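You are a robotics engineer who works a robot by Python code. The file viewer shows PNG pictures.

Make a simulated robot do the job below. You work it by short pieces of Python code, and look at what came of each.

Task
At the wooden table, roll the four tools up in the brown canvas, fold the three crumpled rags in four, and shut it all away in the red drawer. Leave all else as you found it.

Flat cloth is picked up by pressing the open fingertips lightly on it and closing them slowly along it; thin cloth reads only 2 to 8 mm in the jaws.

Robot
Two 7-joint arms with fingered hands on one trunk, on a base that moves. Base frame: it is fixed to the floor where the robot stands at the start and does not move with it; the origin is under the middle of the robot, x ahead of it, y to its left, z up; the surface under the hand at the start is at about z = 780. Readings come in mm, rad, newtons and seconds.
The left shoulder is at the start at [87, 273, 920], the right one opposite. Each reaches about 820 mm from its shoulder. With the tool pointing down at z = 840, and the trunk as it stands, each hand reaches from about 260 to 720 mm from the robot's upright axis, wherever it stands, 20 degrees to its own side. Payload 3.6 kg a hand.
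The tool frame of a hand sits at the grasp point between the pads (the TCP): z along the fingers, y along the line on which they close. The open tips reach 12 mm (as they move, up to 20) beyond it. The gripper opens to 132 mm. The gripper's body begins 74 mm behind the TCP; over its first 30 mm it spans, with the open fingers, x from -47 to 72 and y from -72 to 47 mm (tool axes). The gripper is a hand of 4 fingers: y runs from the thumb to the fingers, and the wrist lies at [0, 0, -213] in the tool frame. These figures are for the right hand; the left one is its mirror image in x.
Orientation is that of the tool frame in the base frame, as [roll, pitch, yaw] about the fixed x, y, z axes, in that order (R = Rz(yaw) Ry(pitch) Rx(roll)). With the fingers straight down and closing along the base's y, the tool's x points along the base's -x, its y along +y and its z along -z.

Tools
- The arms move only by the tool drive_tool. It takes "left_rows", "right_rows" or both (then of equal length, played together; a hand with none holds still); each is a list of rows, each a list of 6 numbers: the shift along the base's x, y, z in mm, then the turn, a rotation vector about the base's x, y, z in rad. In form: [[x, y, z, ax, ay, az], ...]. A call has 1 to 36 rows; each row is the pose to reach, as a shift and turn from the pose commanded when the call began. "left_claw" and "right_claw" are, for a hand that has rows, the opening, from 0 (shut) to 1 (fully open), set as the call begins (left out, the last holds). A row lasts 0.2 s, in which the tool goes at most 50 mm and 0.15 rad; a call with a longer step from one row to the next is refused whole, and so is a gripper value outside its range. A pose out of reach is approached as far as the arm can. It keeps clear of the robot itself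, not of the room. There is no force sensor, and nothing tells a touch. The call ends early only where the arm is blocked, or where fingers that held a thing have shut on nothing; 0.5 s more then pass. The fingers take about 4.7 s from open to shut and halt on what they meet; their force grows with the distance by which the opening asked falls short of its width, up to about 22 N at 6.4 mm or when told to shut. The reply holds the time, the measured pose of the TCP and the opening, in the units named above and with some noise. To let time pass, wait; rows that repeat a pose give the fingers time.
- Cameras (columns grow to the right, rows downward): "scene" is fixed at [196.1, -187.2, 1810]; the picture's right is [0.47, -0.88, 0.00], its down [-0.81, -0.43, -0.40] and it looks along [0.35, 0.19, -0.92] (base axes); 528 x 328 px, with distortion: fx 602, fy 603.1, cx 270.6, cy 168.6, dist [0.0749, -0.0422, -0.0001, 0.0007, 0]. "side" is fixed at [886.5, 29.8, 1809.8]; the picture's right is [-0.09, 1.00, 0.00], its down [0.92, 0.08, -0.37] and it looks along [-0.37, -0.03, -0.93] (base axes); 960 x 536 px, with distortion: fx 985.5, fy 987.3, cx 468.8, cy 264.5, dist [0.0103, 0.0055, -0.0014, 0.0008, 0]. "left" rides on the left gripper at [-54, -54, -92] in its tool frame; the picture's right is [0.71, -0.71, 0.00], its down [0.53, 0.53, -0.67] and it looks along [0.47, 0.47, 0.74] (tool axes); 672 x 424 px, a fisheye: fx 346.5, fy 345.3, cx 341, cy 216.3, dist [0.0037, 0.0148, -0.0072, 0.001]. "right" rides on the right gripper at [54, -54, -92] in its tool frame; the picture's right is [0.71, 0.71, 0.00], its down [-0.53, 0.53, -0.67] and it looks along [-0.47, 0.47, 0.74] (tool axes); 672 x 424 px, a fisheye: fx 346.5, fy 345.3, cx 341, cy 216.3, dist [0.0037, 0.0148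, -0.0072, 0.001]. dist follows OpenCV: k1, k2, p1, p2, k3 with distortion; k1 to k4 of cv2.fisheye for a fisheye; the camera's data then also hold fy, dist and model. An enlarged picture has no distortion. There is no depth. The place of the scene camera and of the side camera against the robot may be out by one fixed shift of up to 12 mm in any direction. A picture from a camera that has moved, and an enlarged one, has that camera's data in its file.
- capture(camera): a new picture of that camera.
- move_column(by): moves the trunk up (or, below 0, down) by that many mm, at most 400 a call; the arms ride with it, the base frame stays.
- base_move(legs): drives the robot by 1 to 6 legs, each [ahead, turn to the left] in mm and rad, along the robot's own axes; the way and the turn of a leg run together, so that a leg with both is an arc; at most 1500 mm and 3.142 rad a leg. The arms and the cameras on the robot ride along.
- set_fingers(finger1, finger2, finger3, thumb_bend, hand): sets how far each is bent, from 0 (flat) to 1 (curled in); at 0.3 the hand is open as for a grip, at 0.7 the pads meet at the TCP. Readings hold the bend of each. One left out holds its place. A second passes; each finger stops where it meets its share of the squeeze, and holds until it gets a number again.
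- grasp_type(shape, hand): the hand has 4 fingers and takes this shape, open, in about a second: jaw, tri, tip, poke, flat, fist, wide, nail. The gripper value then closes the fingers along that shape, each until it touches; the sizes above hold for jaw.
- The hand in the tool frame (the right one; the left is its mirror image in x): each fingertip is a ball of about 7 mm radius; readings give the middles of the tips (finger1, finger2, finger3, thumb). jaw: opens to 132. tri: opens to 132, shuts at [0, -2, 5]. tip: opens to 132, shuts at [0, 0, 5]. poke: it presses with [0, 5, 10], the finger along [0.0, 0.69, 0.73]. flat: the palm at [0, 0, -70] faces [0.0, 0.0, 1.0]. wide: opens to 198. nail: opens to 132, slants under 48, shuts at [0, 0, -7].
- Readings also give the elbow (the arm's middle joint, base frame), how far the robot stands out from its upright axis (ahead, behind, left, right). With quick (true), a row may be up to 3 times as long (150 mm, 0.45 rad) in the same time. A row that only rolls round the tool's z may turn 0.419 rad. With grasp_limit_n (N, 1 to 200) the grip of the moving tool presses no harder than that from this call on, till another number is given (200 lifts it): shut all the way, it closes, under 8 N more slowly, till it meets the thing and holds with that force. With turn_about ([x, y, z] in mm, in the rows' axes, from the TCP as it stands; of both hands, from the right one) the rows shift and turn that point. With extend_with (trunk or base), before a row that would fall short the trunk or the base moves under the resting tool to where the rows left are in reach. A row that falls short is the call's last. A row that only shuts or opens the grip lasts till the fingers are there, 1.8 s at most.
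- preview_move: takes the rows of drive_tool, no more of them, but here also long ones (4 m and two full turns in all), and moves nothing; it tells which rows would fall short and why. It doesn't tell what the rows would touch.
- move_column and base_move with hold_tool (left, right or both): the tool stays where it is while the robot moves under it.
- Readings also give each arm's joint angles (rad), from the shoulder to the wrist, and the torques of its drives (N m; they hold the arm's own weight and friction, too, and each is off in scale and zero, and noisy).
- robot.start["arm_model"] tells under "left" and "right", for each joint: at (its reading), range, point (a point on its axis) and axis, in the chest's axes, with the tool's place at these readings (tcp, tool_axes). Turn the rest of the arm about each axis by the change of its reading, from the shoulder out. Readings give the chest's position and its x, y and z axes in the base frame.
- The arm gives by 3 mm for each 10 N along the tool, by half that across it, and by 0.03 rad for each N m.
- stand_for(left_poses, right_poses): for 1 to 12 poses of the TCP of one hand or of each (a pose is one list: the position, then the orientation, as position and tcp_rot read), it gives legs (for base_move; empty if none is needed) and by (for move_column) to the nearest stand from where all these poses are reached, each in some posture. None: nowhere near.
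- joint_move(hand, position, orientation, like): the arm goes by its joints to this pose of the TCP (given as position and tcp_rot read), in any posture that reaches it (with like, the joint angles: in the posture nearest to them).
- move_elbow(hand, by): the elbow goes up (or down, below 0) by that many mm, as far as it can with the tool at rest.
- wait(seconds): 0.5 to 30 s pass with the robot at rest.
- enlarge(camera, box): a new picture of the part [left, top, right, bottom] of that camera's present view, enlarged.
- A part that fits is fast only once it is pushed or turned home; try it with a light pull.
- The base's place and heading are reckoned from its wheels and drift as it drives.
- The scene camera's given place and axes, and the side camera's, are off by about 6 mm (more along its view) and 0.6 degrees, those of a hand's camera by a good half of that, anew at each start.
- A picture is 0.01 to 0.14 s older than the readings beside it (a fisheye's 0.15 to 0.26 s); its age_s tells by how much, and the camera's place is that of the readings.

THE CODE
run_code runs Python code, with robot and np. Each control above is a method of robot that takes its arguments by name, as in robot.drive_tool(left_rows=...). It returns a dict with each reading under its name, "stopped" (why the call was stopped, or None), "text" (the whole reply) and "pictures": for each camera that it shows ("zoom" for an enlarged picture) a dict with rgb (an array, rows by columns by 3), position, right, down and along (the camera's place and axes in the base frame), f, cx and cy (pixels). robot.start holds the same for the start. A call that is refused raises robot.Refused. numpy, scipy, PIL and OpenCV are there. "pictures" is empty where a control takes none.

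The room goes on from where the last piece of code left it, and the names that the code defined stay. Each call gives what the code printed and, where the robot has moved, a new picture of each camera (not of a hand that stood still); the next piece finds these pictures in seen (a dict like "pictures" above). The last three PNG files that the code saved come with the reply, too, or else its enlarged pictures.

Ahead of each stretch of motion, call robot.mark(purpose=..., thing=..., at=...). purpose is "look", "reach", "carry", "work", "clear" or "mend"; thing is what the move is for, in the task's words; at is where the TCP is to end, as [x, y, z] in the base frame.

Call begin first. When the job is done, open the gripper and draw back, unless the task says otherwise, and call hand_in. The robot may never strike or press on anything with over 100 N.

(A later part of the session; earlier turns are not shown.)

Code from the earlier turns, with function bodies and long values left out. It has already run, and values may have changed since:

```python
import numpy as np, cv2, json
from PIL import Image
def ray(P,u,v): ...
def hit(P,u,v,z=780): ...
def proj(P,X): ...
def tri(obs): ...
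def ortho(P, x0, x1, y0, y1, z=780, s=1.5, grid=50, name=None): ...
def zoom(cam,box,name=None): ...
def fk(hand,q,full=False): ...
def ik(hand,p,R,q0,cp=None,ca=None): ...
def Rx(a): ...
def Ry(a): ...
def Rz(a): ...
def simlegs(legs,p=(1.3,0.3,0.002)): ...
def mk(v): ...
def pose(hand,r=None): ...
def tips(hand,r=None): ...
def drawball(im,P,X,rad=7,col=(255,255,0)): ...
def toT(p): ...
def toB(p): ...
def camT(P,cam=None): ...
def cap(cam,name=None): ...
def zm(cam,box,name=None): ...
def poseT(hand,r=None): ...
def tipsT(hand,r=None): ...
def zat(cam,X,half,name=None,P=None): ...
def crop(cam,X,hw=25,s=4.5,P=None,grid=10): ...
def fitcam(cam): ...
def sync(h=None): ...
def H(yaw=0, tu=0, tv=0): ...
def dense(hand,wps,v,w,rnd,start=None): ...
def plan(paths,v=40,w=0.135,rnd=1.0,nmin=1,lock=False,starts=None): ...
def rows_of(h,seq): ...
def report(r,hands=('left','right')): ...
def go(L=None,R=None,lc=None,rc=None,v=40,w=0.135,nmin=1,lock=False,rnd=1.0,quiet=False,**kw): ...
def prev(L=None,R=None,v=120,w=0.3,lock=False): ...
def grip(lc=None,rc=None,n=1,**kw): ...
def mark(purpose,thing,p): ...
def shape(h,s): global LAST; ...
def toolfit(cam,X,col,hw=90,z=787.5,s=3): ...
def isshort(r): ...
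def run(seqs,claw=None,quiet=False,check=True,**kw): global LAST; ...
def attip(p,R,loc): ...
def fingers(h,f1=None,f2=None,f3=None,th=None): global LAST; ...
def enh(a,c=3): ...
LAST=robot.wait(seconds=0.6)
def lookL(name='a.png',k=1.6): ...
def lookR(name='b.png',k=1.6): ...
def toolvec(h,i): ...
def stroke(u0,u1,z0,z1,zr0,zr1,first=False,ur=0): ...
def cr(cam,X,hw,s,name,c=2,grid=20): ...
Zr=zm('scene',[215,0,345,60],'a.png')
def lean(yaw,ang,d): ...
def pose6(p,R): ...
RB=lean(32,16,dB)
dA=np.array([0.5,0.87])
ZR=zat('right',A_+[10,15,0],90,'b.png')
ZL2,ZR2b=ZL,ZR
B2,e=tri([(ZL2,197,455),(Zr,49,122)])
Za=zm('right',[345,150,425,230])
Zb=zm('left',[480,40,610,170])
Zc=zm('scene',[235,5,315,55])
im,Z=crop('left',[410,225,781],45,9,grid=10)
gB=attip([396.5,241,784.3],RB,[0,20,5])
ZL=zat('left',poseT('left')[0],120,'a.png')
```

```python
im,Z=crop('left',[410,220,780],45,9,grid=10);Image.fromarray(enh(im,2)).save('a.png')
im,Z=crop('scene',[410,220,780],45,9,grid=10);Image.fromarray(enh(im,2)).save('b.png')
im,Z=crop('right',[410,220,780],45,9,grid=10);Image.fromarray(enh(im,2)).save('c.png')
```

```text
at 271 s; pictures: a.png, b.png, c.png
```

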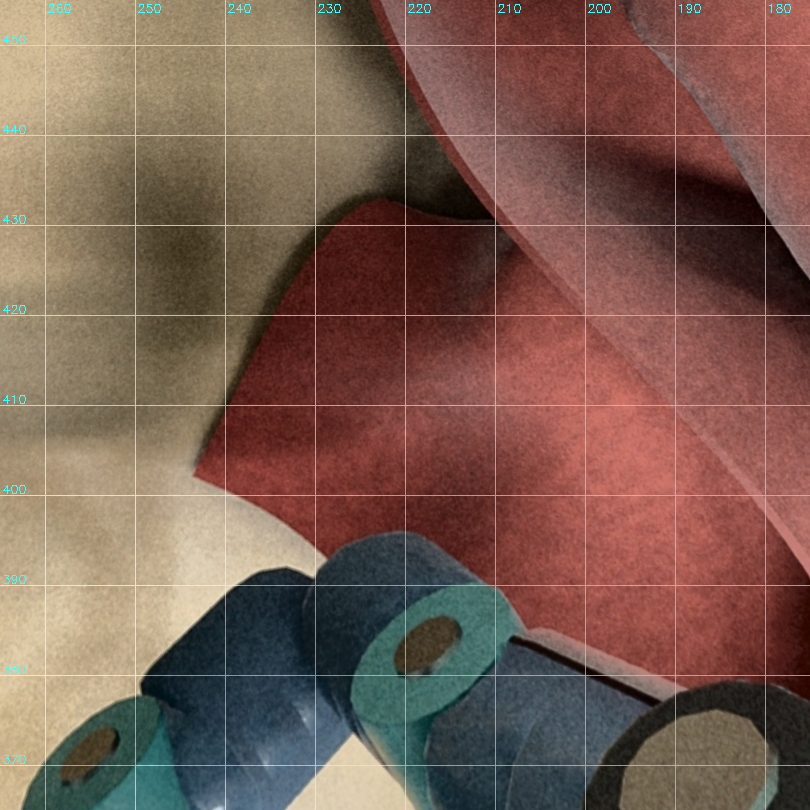

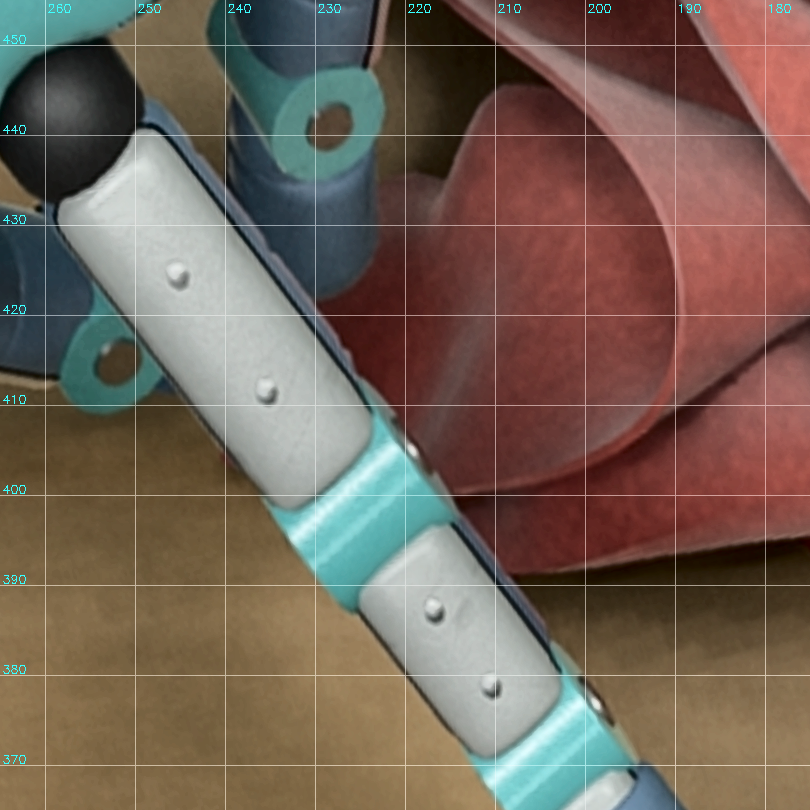

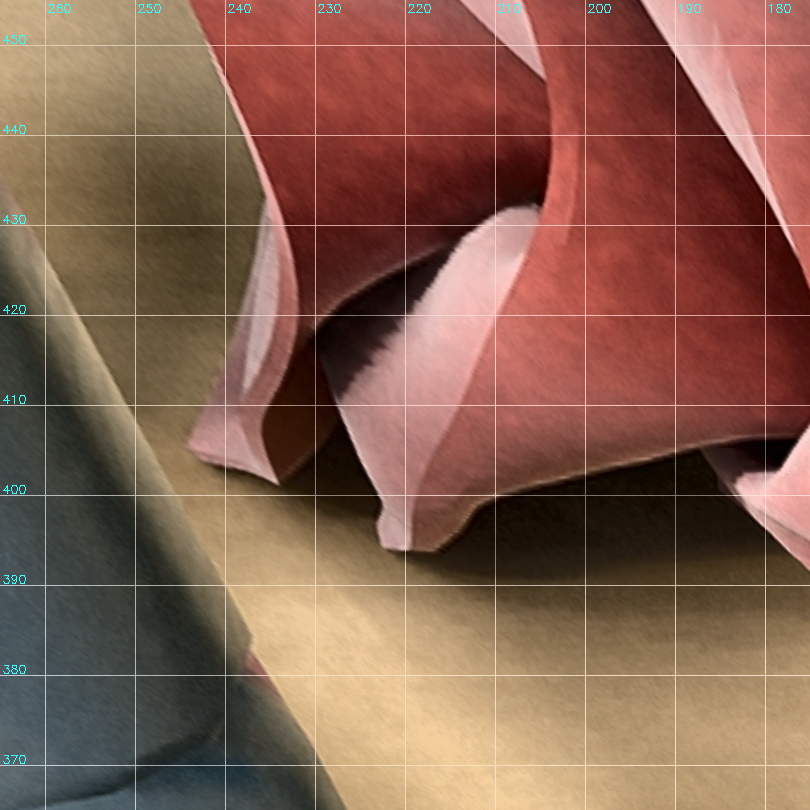

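```python
mark('mend','red rag',[318,250,789])
Rd=lean(55,11,(0.95,-0.3))
lt=toolvec('left',1);print(lt)
go(L=[attip([407,233,792],Rd,lt)+(8,),attip([408,233,783.6],Rd,lt)+(3,)])
print(tipsT('left'))
go(L=[attip([370,246,783.6],lean(62,8,(0.95,-0.3)),lt)+(8,),attip([312,255,783.8],lean(70,4,(0.95,-0.3)),lt)+(10,)])
print(tipsT('left'))
PL=cap('left','a.png');PR=cap('right','b.png');cr('scene',[380,190,782],130,3.6,'c.png');
```

```text
[-0.9  5.9  6.3]
left t=272.5 pos [410.5 230.6 792.9] err [-0.5  1.3  2.1] rot err [ 0.2 -0.  -0. ] gap 0.0 tip q [1.984, 0.435, -1.553, 0.475, -1.251, 1.454, -0.316]
[[458.41 299.38 797.23]
 [410.34 231.66 783.84]
 [360.26 159.05 789.49]
 [413.56 228.29 789.41]]
left t=275.4 pos [317.4 252.5 793.8] err [0.6 0.3 3.3] rot err [-0.1 -0.5 -0. ] gap 0.0 tip q [2.046, 0.812, -1.648, 1.208, -1.19, 1.422, 0.271]
[[344.51 323.54 790.26]
 [316.17 253.54 784.46]
 [290.12 177.21 791.21]
 [320.67 251.14 787.76]]
at 275 s; pictures: scene, left, side, a.png, b.png, c.png
```

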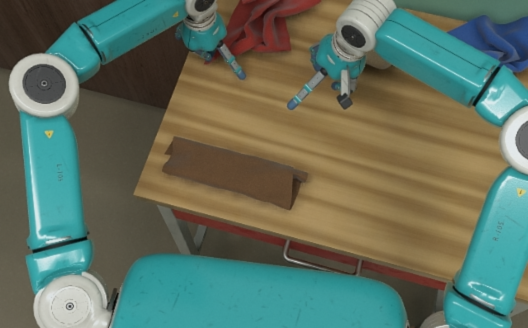

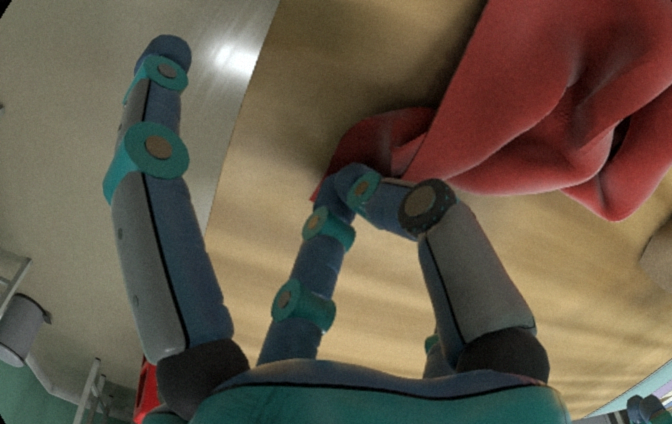

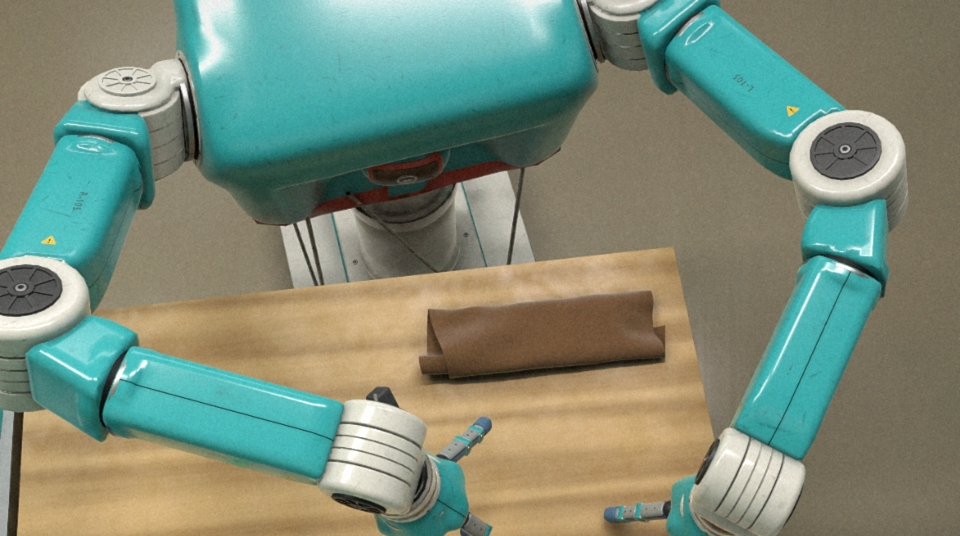

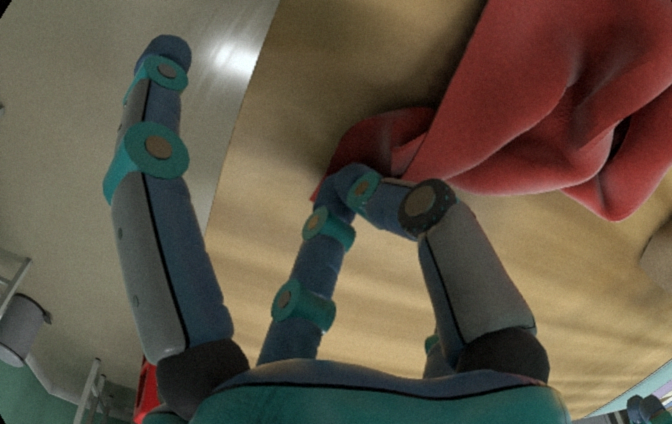

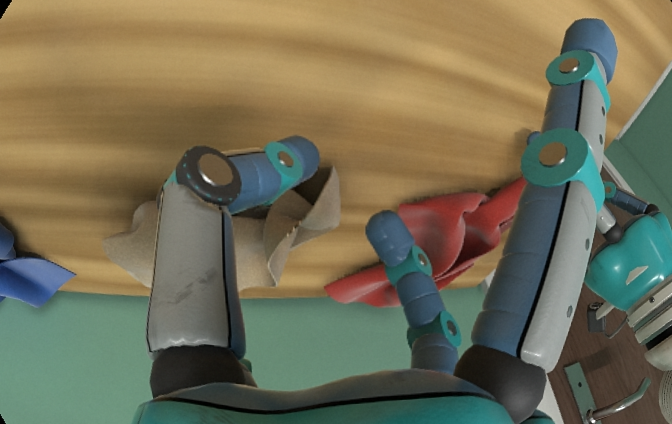

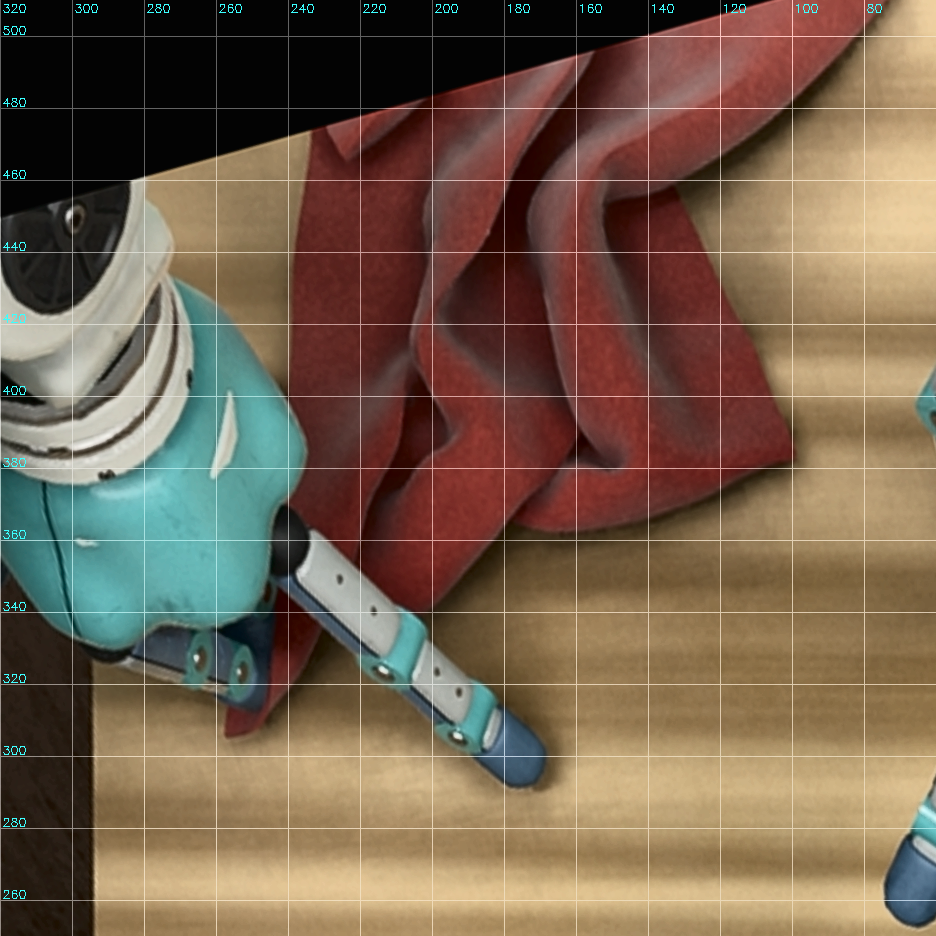

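```python
go(L=[((317,252,800),lean(70,4,(0.95,-0.3)),6),((322,246,822),H(35,2),10)],lc=34)
print(tipsT('left'))
im,Z=crop('left',[335,235,780],55,8,grid=10);Image.fromarray(enh(im,2)).save('a.png')
im,Z=crop('scene',[335,235,780],55,8,grid=10);Image.fromarray(enh(im,2)).save('b.png')
ZR=zat('right',[340,235,785],60,'c.png')
```

```text
left t=277.2 pos [321.3 246.2 821.5] err [-0.7  0.2 -0.5] rot err [ 0.   0.1 -0.3] gap 34.0 tip q [2.054, 0.745, -1.569, 1.072, -1.208, 1.567, -0.382]
[[399.8  301.32 833.98]
 [308.63 265.93 814.88]
 [242.76 191.72 827.73]
 [335.22 226.22 816.35]]
at 277 s; pictures: scene, left, side, a.png, b.png, c.png
```

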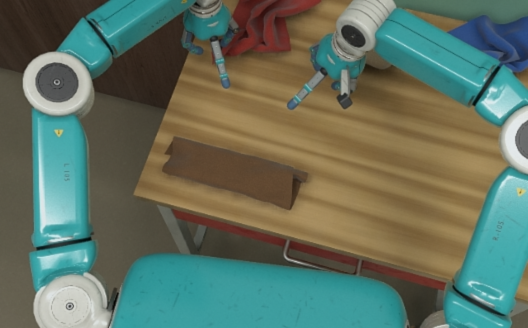

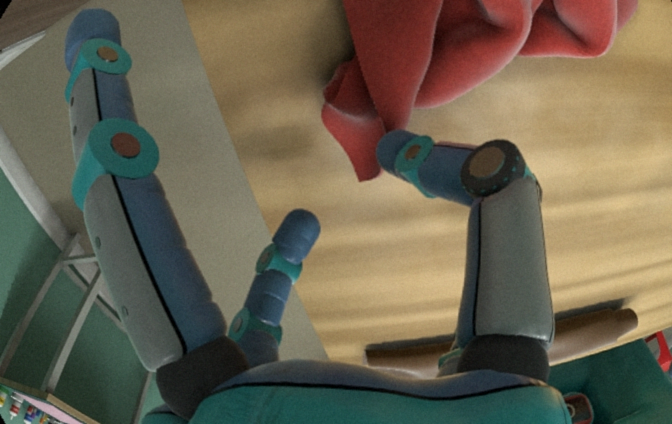

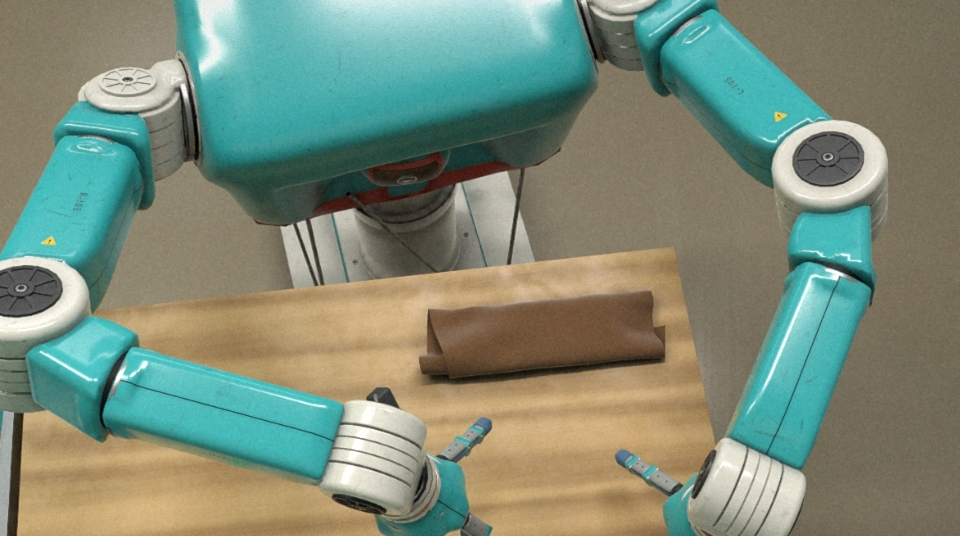

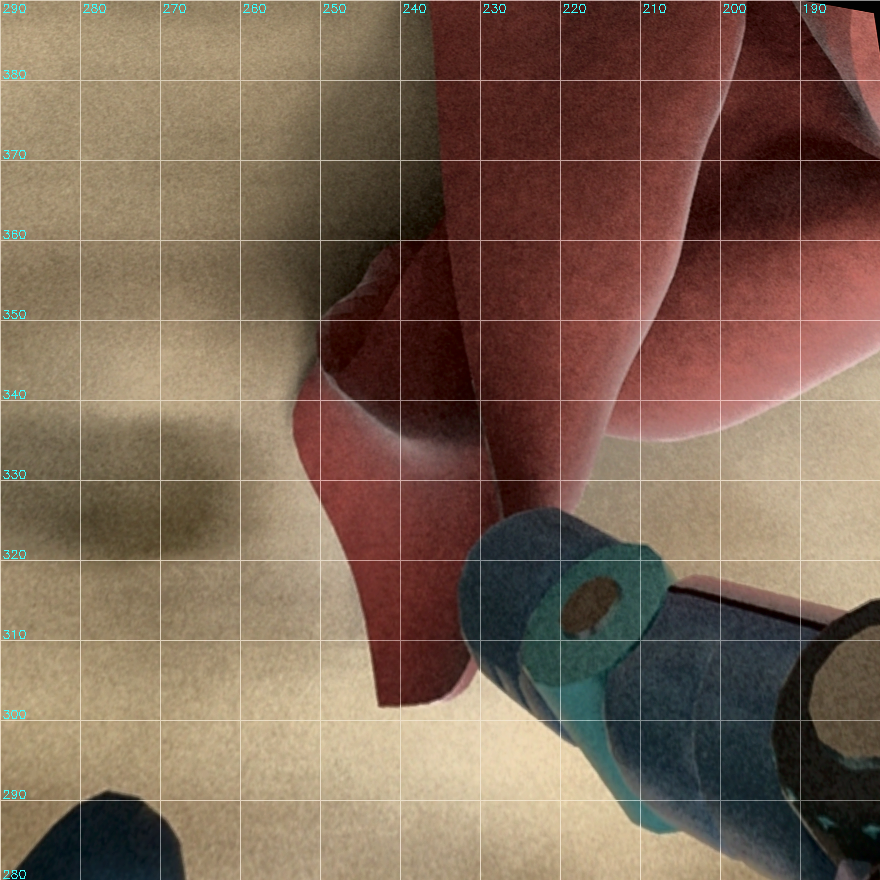

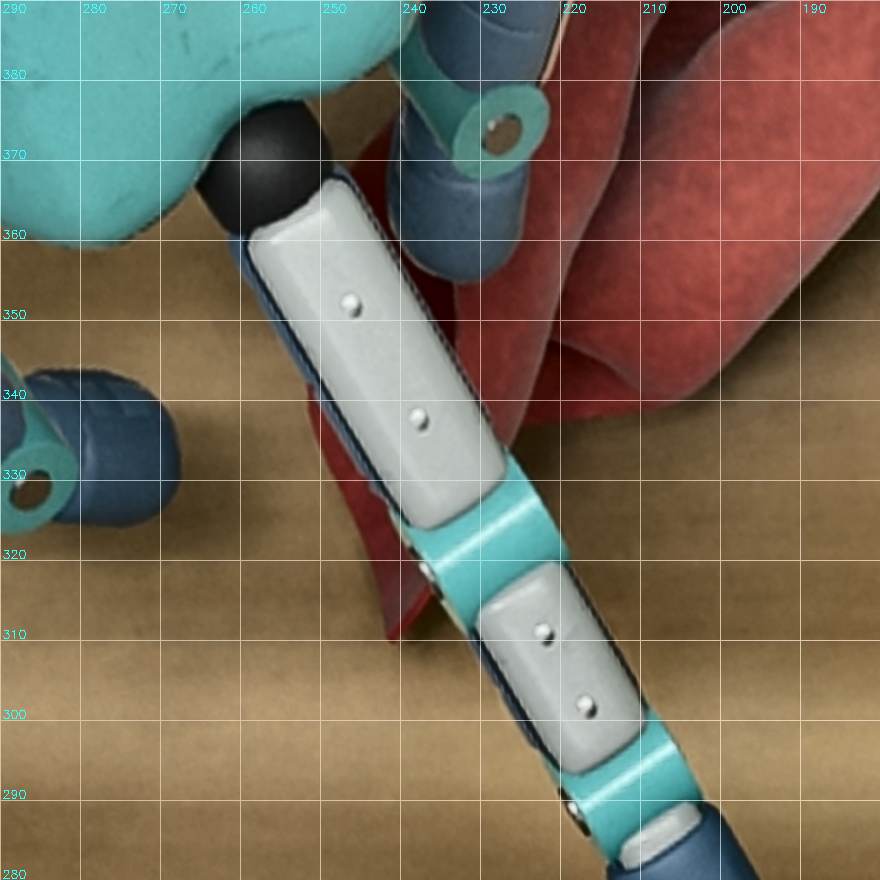

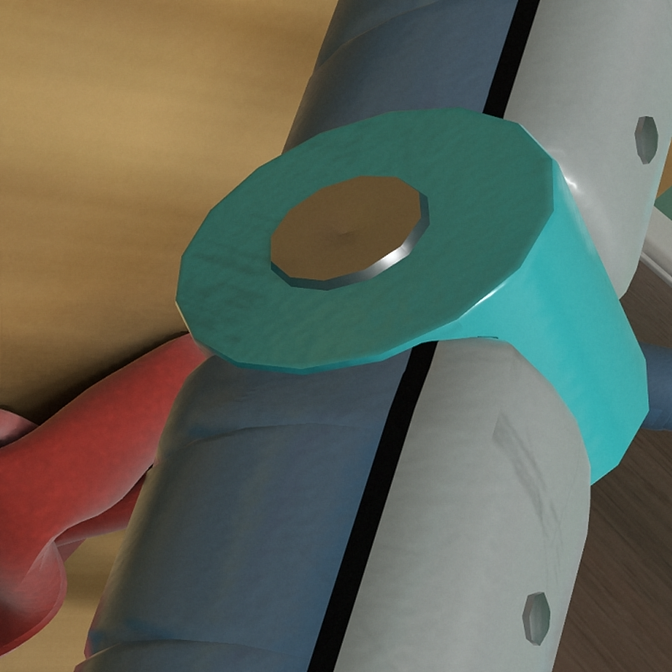

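```python
mark('reach','red rag',[316,237,789])
Rg=H(-5,2)
go(L=[((316,236,800),Rg,12),((316,236,788.8),Rg,4)])
print(tipsT('left'))
grip(lc=0)
print(tipsT('left'),LAST['left_bend'])
go(L=[((314,234,830),Rg,12)])
print(tipsT('left'),LAST['left_bend'])
ZL=zat('left',poseT('left')[0],120,'a.png');PR=cap('right','b.png')
```

```text
left t=279.3 pos [315.3 236.9 790.1] err [-0.7  0.9  1.3] rot err [-0.1 -0.3 -0. ] gap 34.4 tip q [1.977, 0.754, -1.51, 1.166, -1.285, 1.529, -0.998]
[[410.73 229.04 803.74]
 [318.7  260.41 784.89]
 [219.99 245.05 795.18]
 [313.34 212.8  784.46]]
left t=282.0 pos [315.2 237.  792.1] err [-0.8  1.   3.3] rot err [-0.2 -0.4 -0. ] gap 0.0 tip q [1.979, 0.756, -1.508, 1.162, -1.283, 1.532, -1.002]
[[401.38 229.9  798.04]
 [315.12 233.94 786.41]
 [230.23 244.89 789.82]
 [314.58 227.96 784.41]] [0.15, 0.71, 0.17, 0.7]
left t=283.3 pos [313.8 235.1 828.8] err [-0.2  1.1 -1.2] rot err [-0.1 -0.2  0.1] gap 0.0 tip q [2.058, 0.752, -1.524, 1.119, -1.229, 1.59, -1.021]
[[389.06 228.85 827.67]
 [313.77 231.98 823.1 ]
 [239.27 242.27 821.85]
 [313.24 226.01 821.09]] [0.27, 0.71, 0.27, 0.7]
at 283 s; pictures: scene, left, side, a.png, b.png
```

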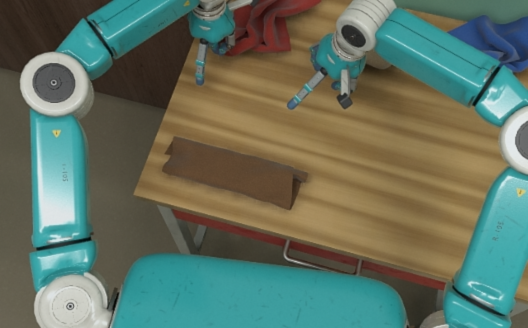

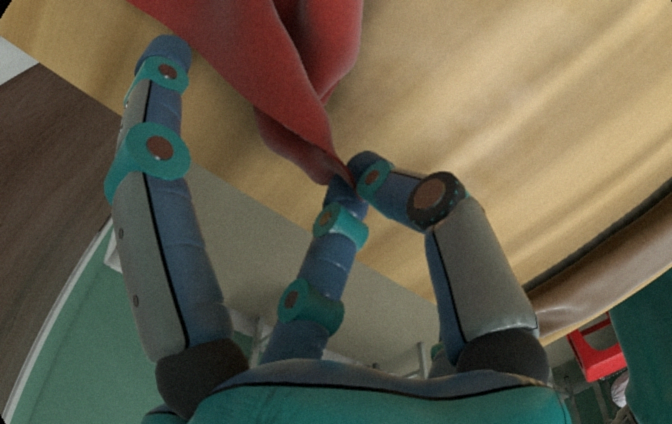

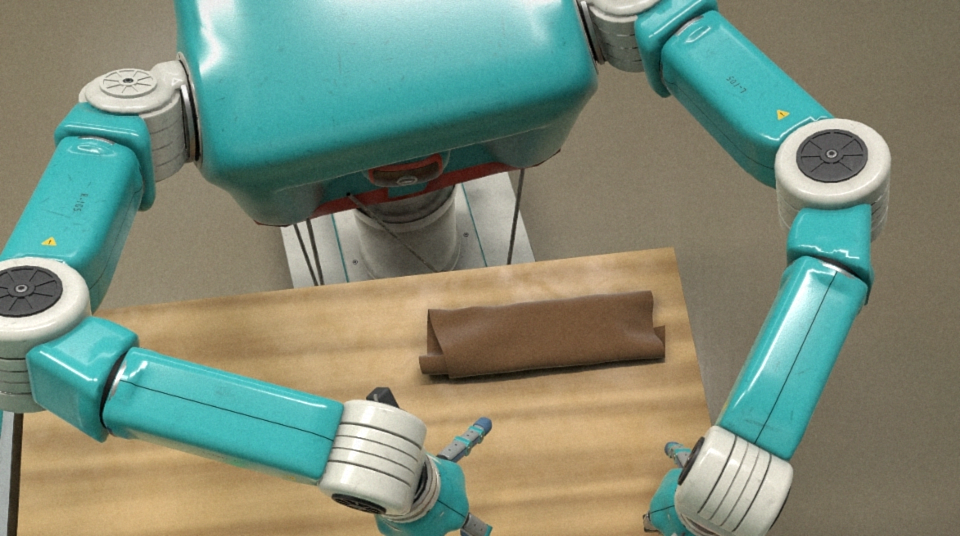

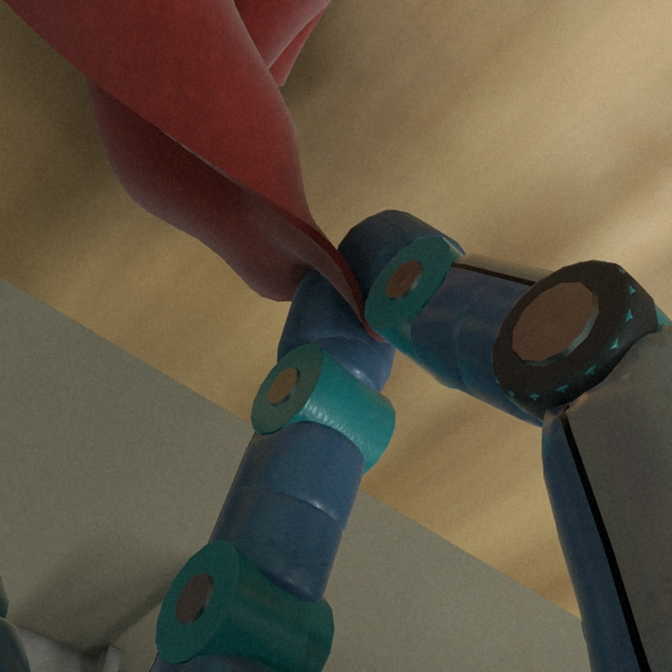

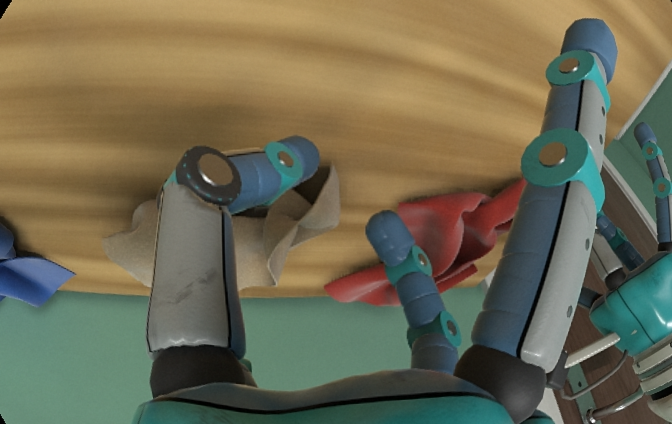

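```python
mark('work','red rag',[240,120,1190])
L=[((325,195,930),H(-5,10),30),((300,150,1080),H(0,28),36),((245,120,1190),H(0,42),30)]
R=[((250,-50,900),H(0,10,20),30),((225,-100,940),H(30,5,32),30),((215,-110,960),H(45,0,42),30)]
go(L=L,R=R,lock=True,rc=60)
PL=cap('left');PR=cap('right','a.png');print(LAST['left_finger_gap'])
```

```text
left t=286.6 pos [ 245.   120.7 1189.8] err [-0.   0.7 -0.2] rot err [ 0.2 -0.1 -0.1] gap 0.0 tip q [2.7, 0.677, -1.403, 0.984, -1.368, 1.658, -0.784]
right t=286.6 pos [ 214.9 -109.8  960.6] err [-0.1  0.2  0.6] rot err [ 0.1 -0.   0. ] gap 59.8 tip q [1.995, 1.466, -1.21, 1.862, 2.388, -1.196, -1.302]
0.0
at 287 s; pictures: scene, right, left, side, a.png
```

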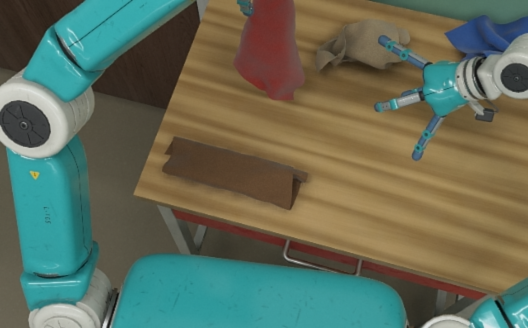

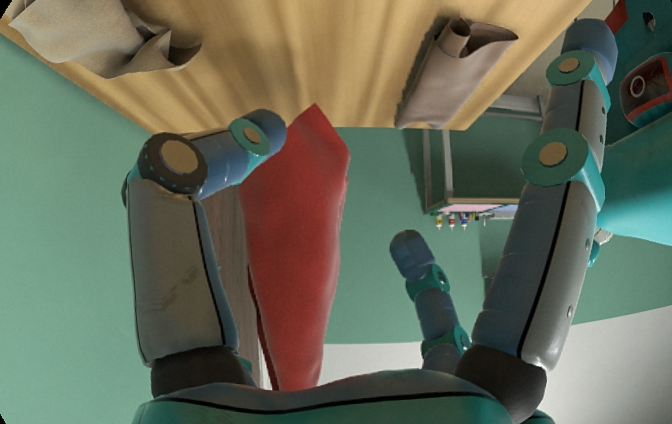

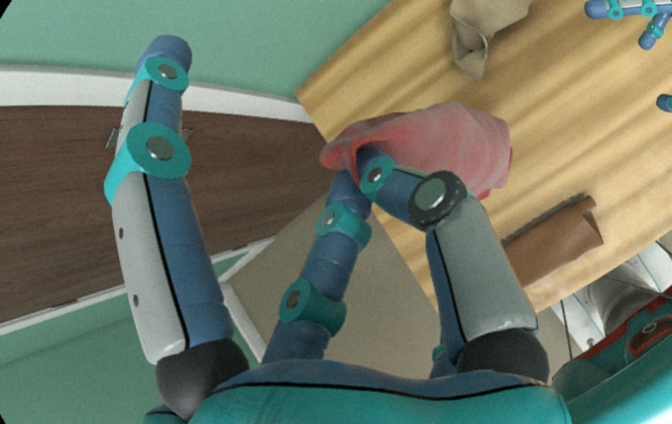

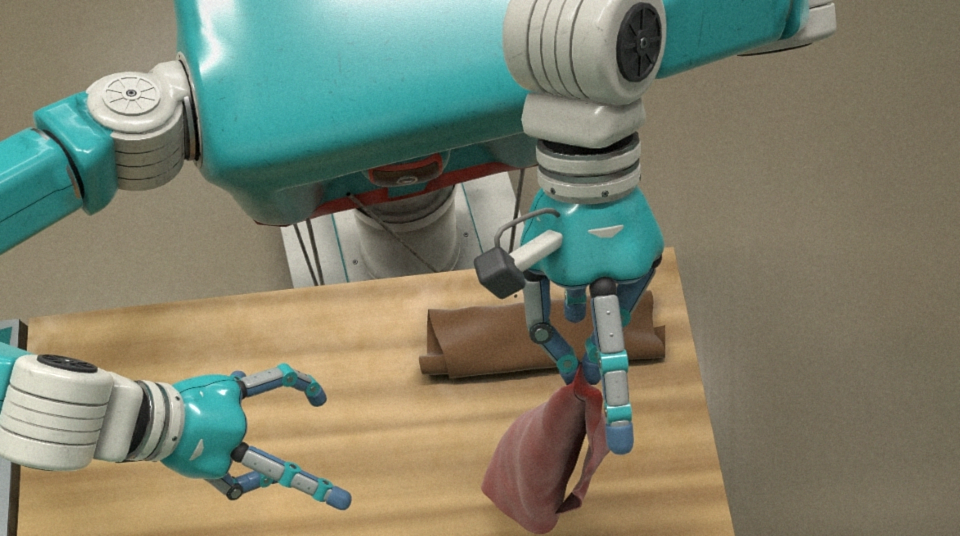

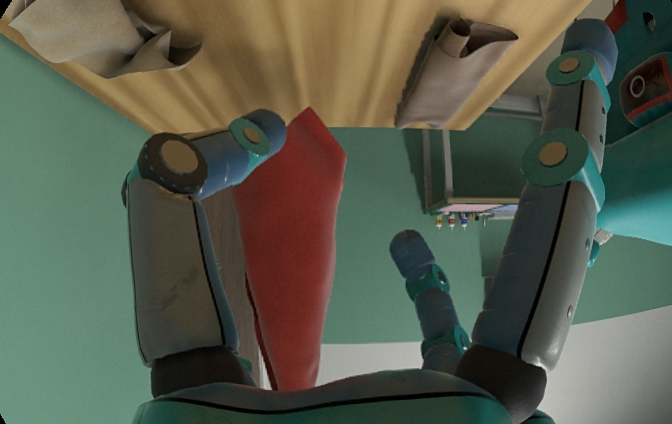

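```python
Zs=zm('side',[450,350,690,536],'a.png');Zc=zm('scene',[200,0,340,110]);Image.fromarray(cv2.resize(Zc['rgb'],None,fx=1.8,fy=1.8,interpolation=cv2.INTER_CUBIC)).save('b.png');Zr=zm('right',[170,80,410,400],'c.png')
print(Zs['rgb'].shape,Zc['rgb'].shape,Zr['rgb'].shape)
```

```text
(538, 960, 3) (328, 528, 3) (672, 672, 3)
at 291 s; pictures: a.png, b.png, c.png
```

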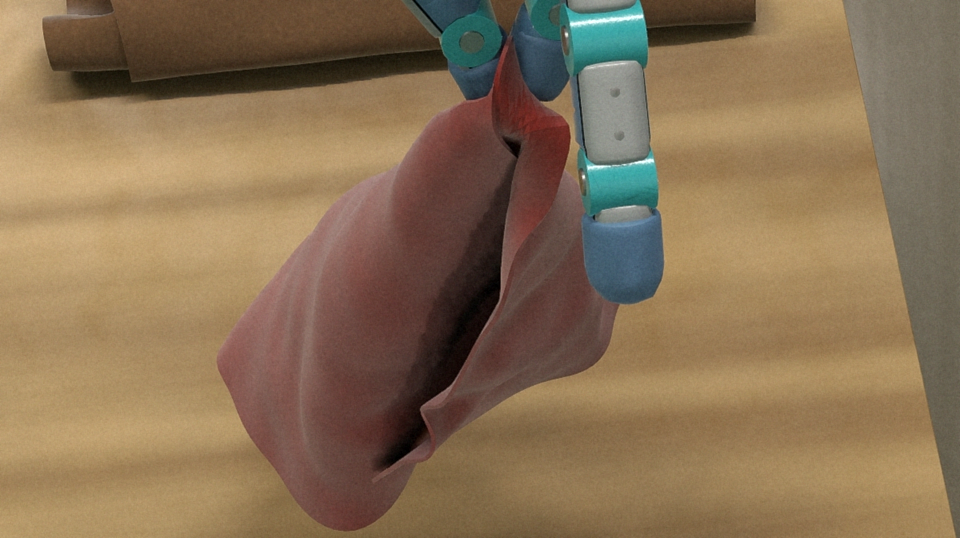

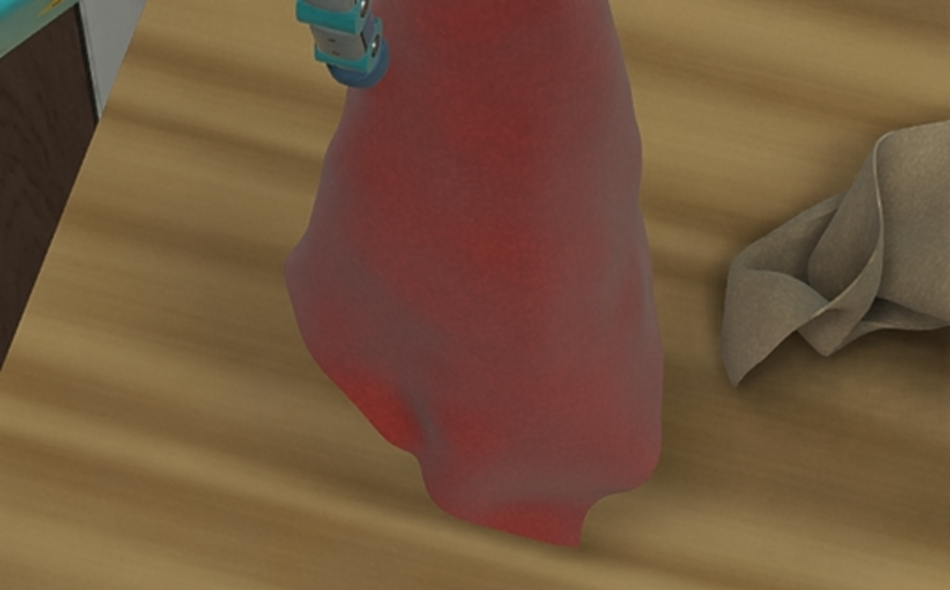

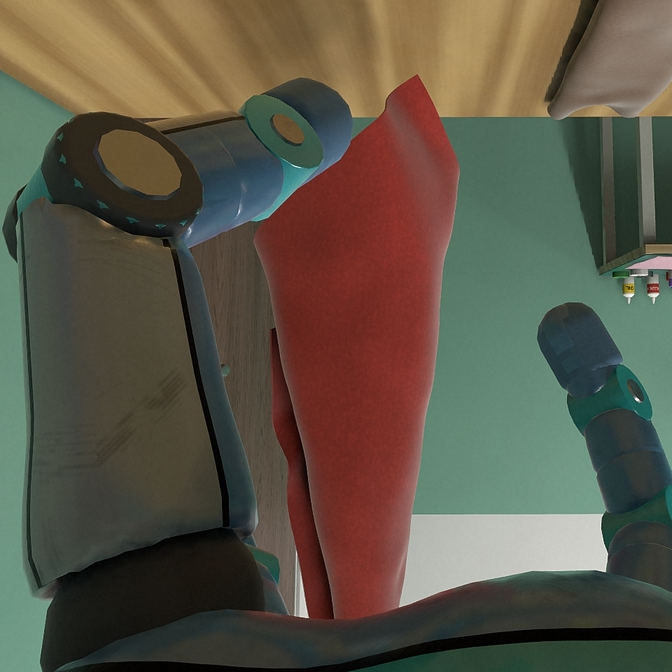

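```python
D_,e=tri([(Zc,578/1.8,547/1.8),(Zr,417,75)]);print('low',D_,e,np.linalg.norm(D_-poseT('left')[0]))
C_,e=tri([(Zs,375,482),(Zr,272,330)]);print('adj',C_,e,np.linalg.norm(C_-poseT('left')[0]))
print(tri([(Zs,345,529),(Zr,255,238)]), tri([(Zs,218,360),(Zr,459,170)]),tri([(Zs,218,360),(Zr,417,75)]))
ZL=zm('left',[300,70,540,230],'a.png')
Zs2=zm('side',[510,460,610,536],'b.png')
```

```text
low [231.31  64.15 845.68] [1.1, 1.1] 349.0066768757543
adj [305.66  82.86 971.09] [1.2, 1.2] 230.1069708449365
(array([313.02,  75.61, 925.12]), [0.8, 0.8]) (array([232.16,  45.43, 895.06]), [22.6, 22.6]) (array([238.44,  47.09, 850.75]), [9.1, 9.1])
at 294 s; pictures: a.png, b.png
```

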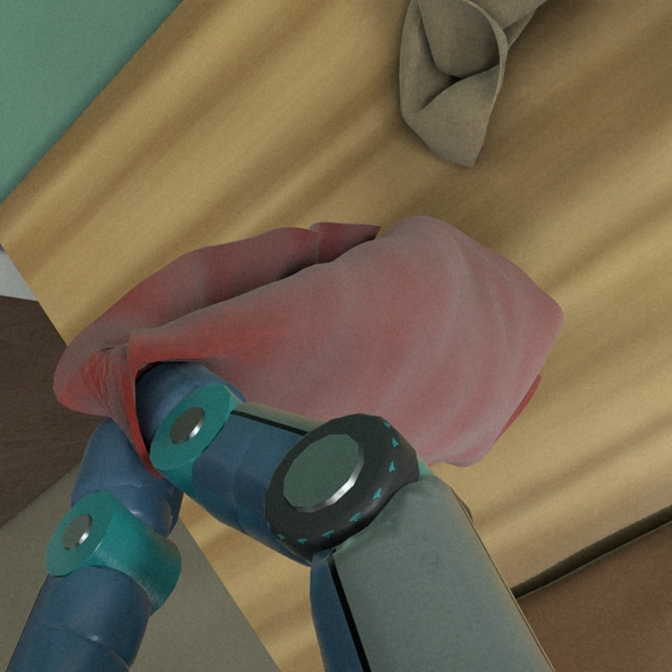

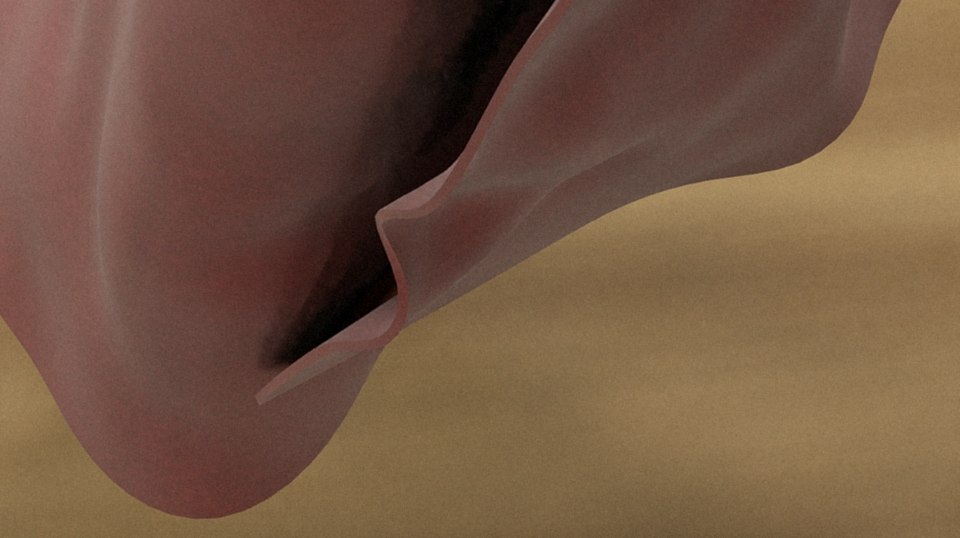

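```python
L=[((240,20,1150),H(18,30,-20),30),((240,45,1118),H(25,28,-15),16),((243,130,1060),H(30,22,-5),16),((245,205,1025),H(30,18,0),16)]
R=[((200,-190,950),H(45,0,42),30),((190,-170,900),H(45,0,42),12)]
go(L=L,R=R)
Zs=zm('side',[400,340,720,536],'a.png');Zc=zm('scene',[170,0,370,140]);Image.fromarray(cv2.resize(Zc['rgb'],None,fx=1.8,fy=1.8,interpolation=cv2.INTER_CUBIC)).save('b.png');Zr=zm('right',[190,60,430,340],'c.png')
```

```text
left t=300.8 pos [ 244.5  206.8 1023.8] err [-0.5  1.8 -1.2] rot err [0.1 0.1 0.2] gap 0.0 tip q [2.416, 0.916, -1.442, 1.332, -1.187, 1.693, -0.223]
right t=300.8 pos [ 189.6 -169.1  900.2] err [-0.4  0.9  0.2] rot err [0.1 0.1 0.1] gap 59.8 tip q [1.84, 1.707, -1.236, 2.063, 2.431, -1.108, -1.475]
at 302 s; pictures: scene, right, left, side, a.png, b.png, c.png
```

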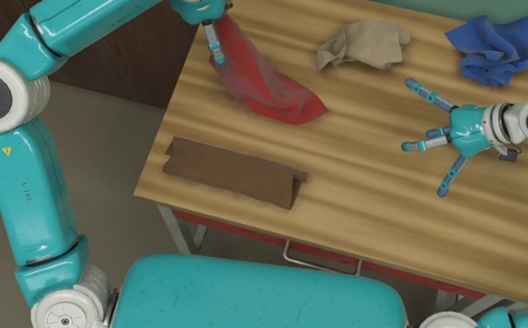

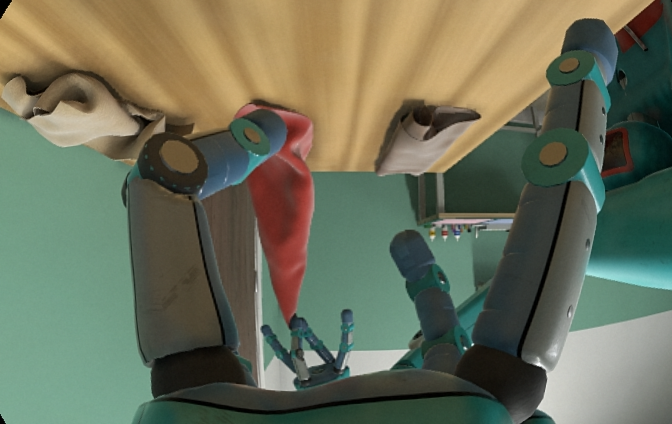

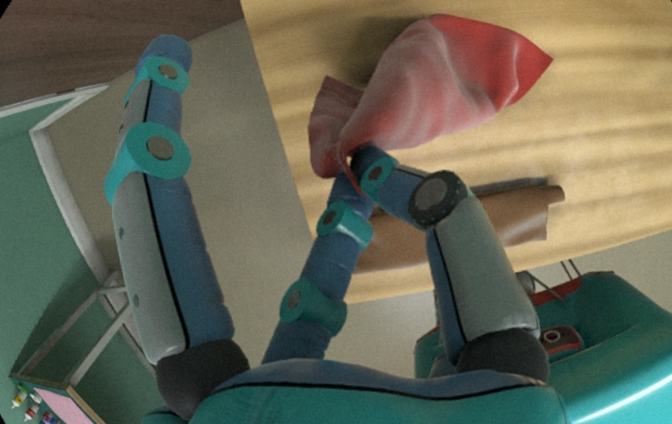

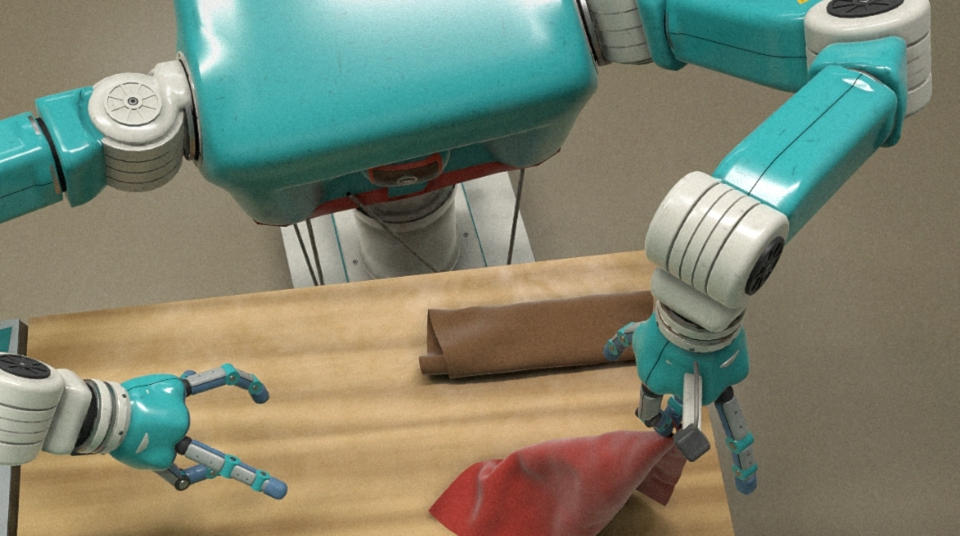

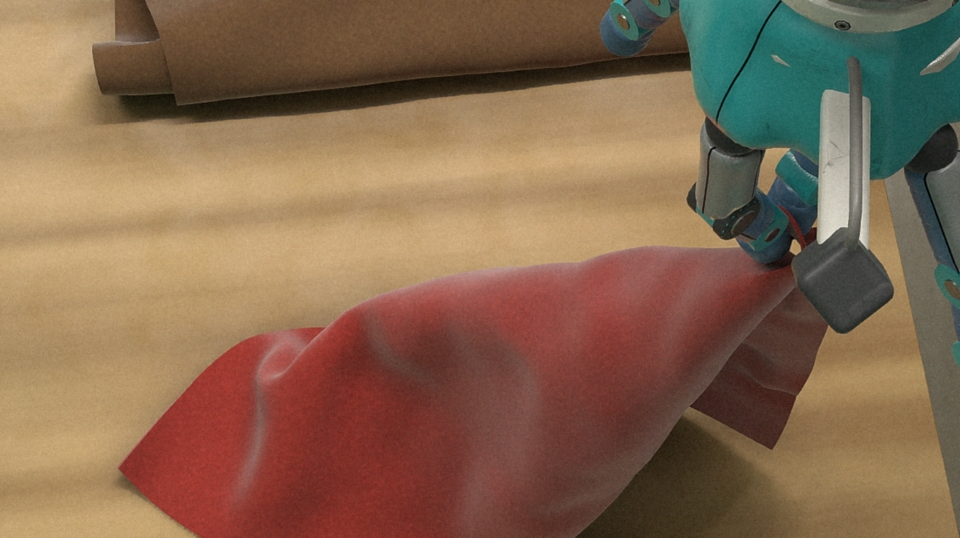

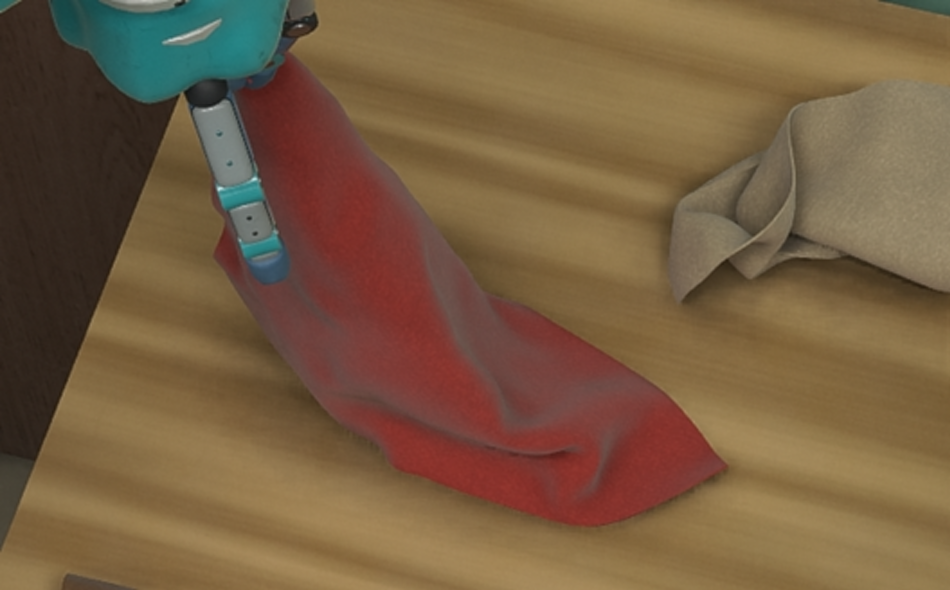

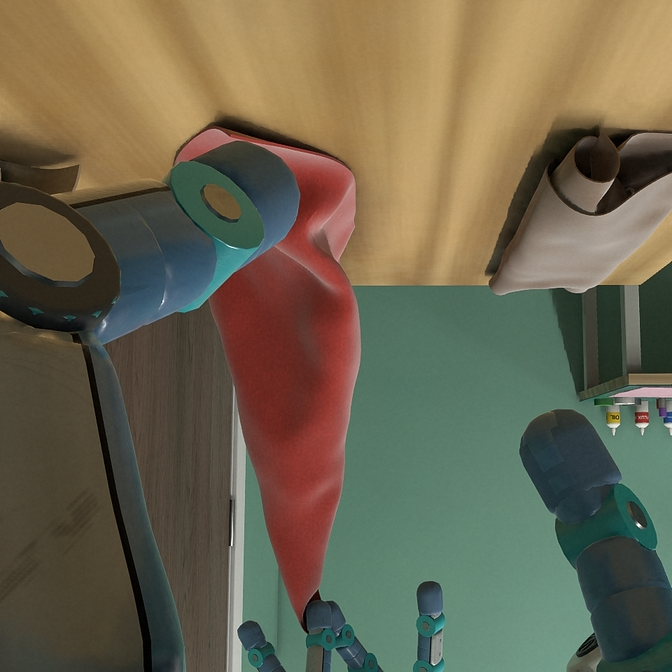

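```python
ZL=zm('left',[280,40,420,180],'a.png');Zs2=zm('side',[600,430,720,536],'b.png')
print(tri([(Zs,773,448),(seen and camT(seen['left'],'left'),327,77)]))
```

```text
(array([288.81, 227.87, 803.77]), [0.2, 0.2])
at 306 s; pictures: a.png, b.png
```

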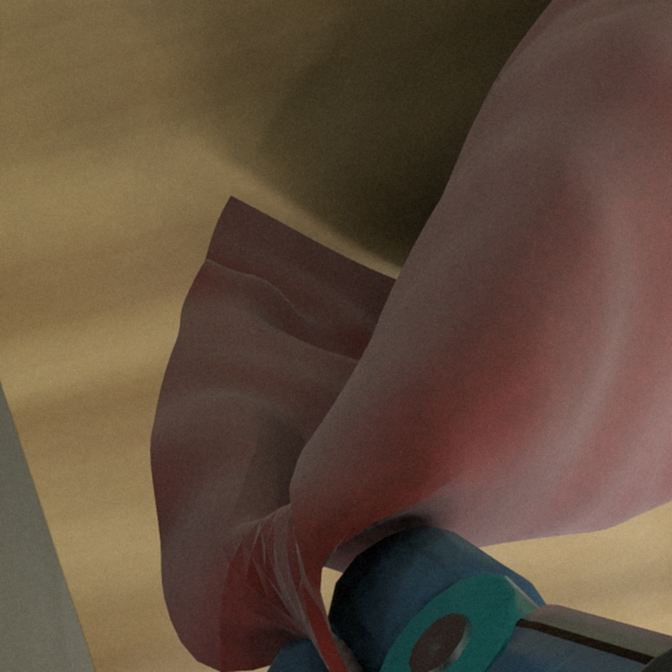

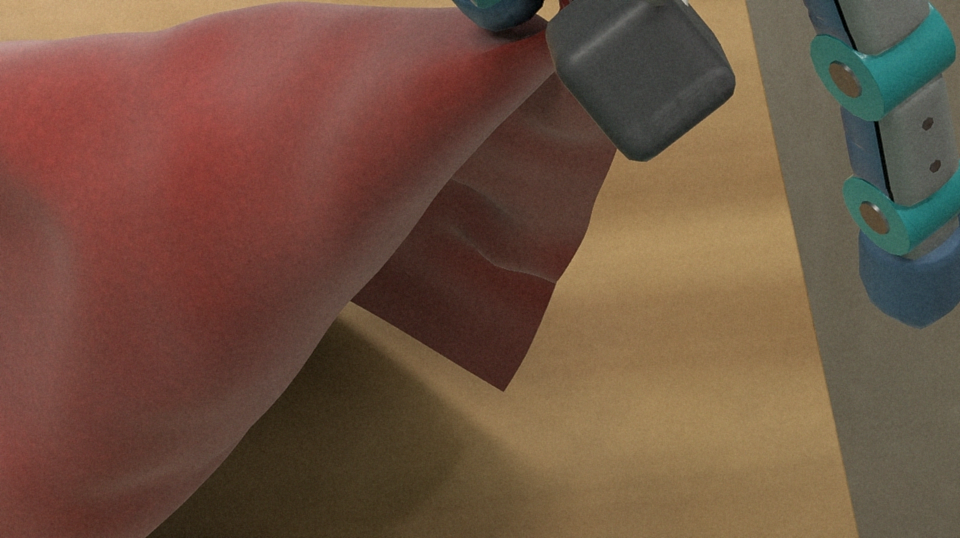

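```python
mark('work','red rag',[135,215,850])
go(L=[((215,215,975),H(30,14),16),((165,218,900),H(25,8),16),((130,218,855),H(20,4),14)],R=[((205,-110,890),H(20,0,20),14)],rc=34)
go(L=[((128,218,858),H(20,4),2,3),((150,225,905),H(10,4),16)],lc=34)
im,Z=crop('side',[210,130,780],160,3,grid=20);Image.fromarray(im).save('a.png');Zs=Z
im,Z=crop('scene',[250,130,780],160,3,grid=20);Image.fromarray(im).save('b.png');Zc=Z
```

```text
left t=309.1 pos [129.3 218.6 854.8] err [-0.7  0.6 -0.2] rot err [-0.1 -0.1  0. ] gap 0.0 tip q [2.201, 1.152, -1.47, 2.019, -1.122, 1.501, -0.061]
right t=309.1 pos [ 204.2 -109.4  889.7] err [-0.8  0.6 -0.3] rot err [-0.   0.   0.1] gap 34.2 tip q [2.108, 1.321, -1.381, 1.929, 2.169, -1.349, -0.688]
left t=311.2 pos [149.4 225.6 904.6] err [-0.6  0.6 -0.4] rot err [-0.2 -0.2 -0.2] gap 35.8 tip q [2.241, 1.129, -1.422, 1.852, -1.072, 1.62, -0.337]
at 311 s; pictures: scene, right, left, side, a.png, b.png
```

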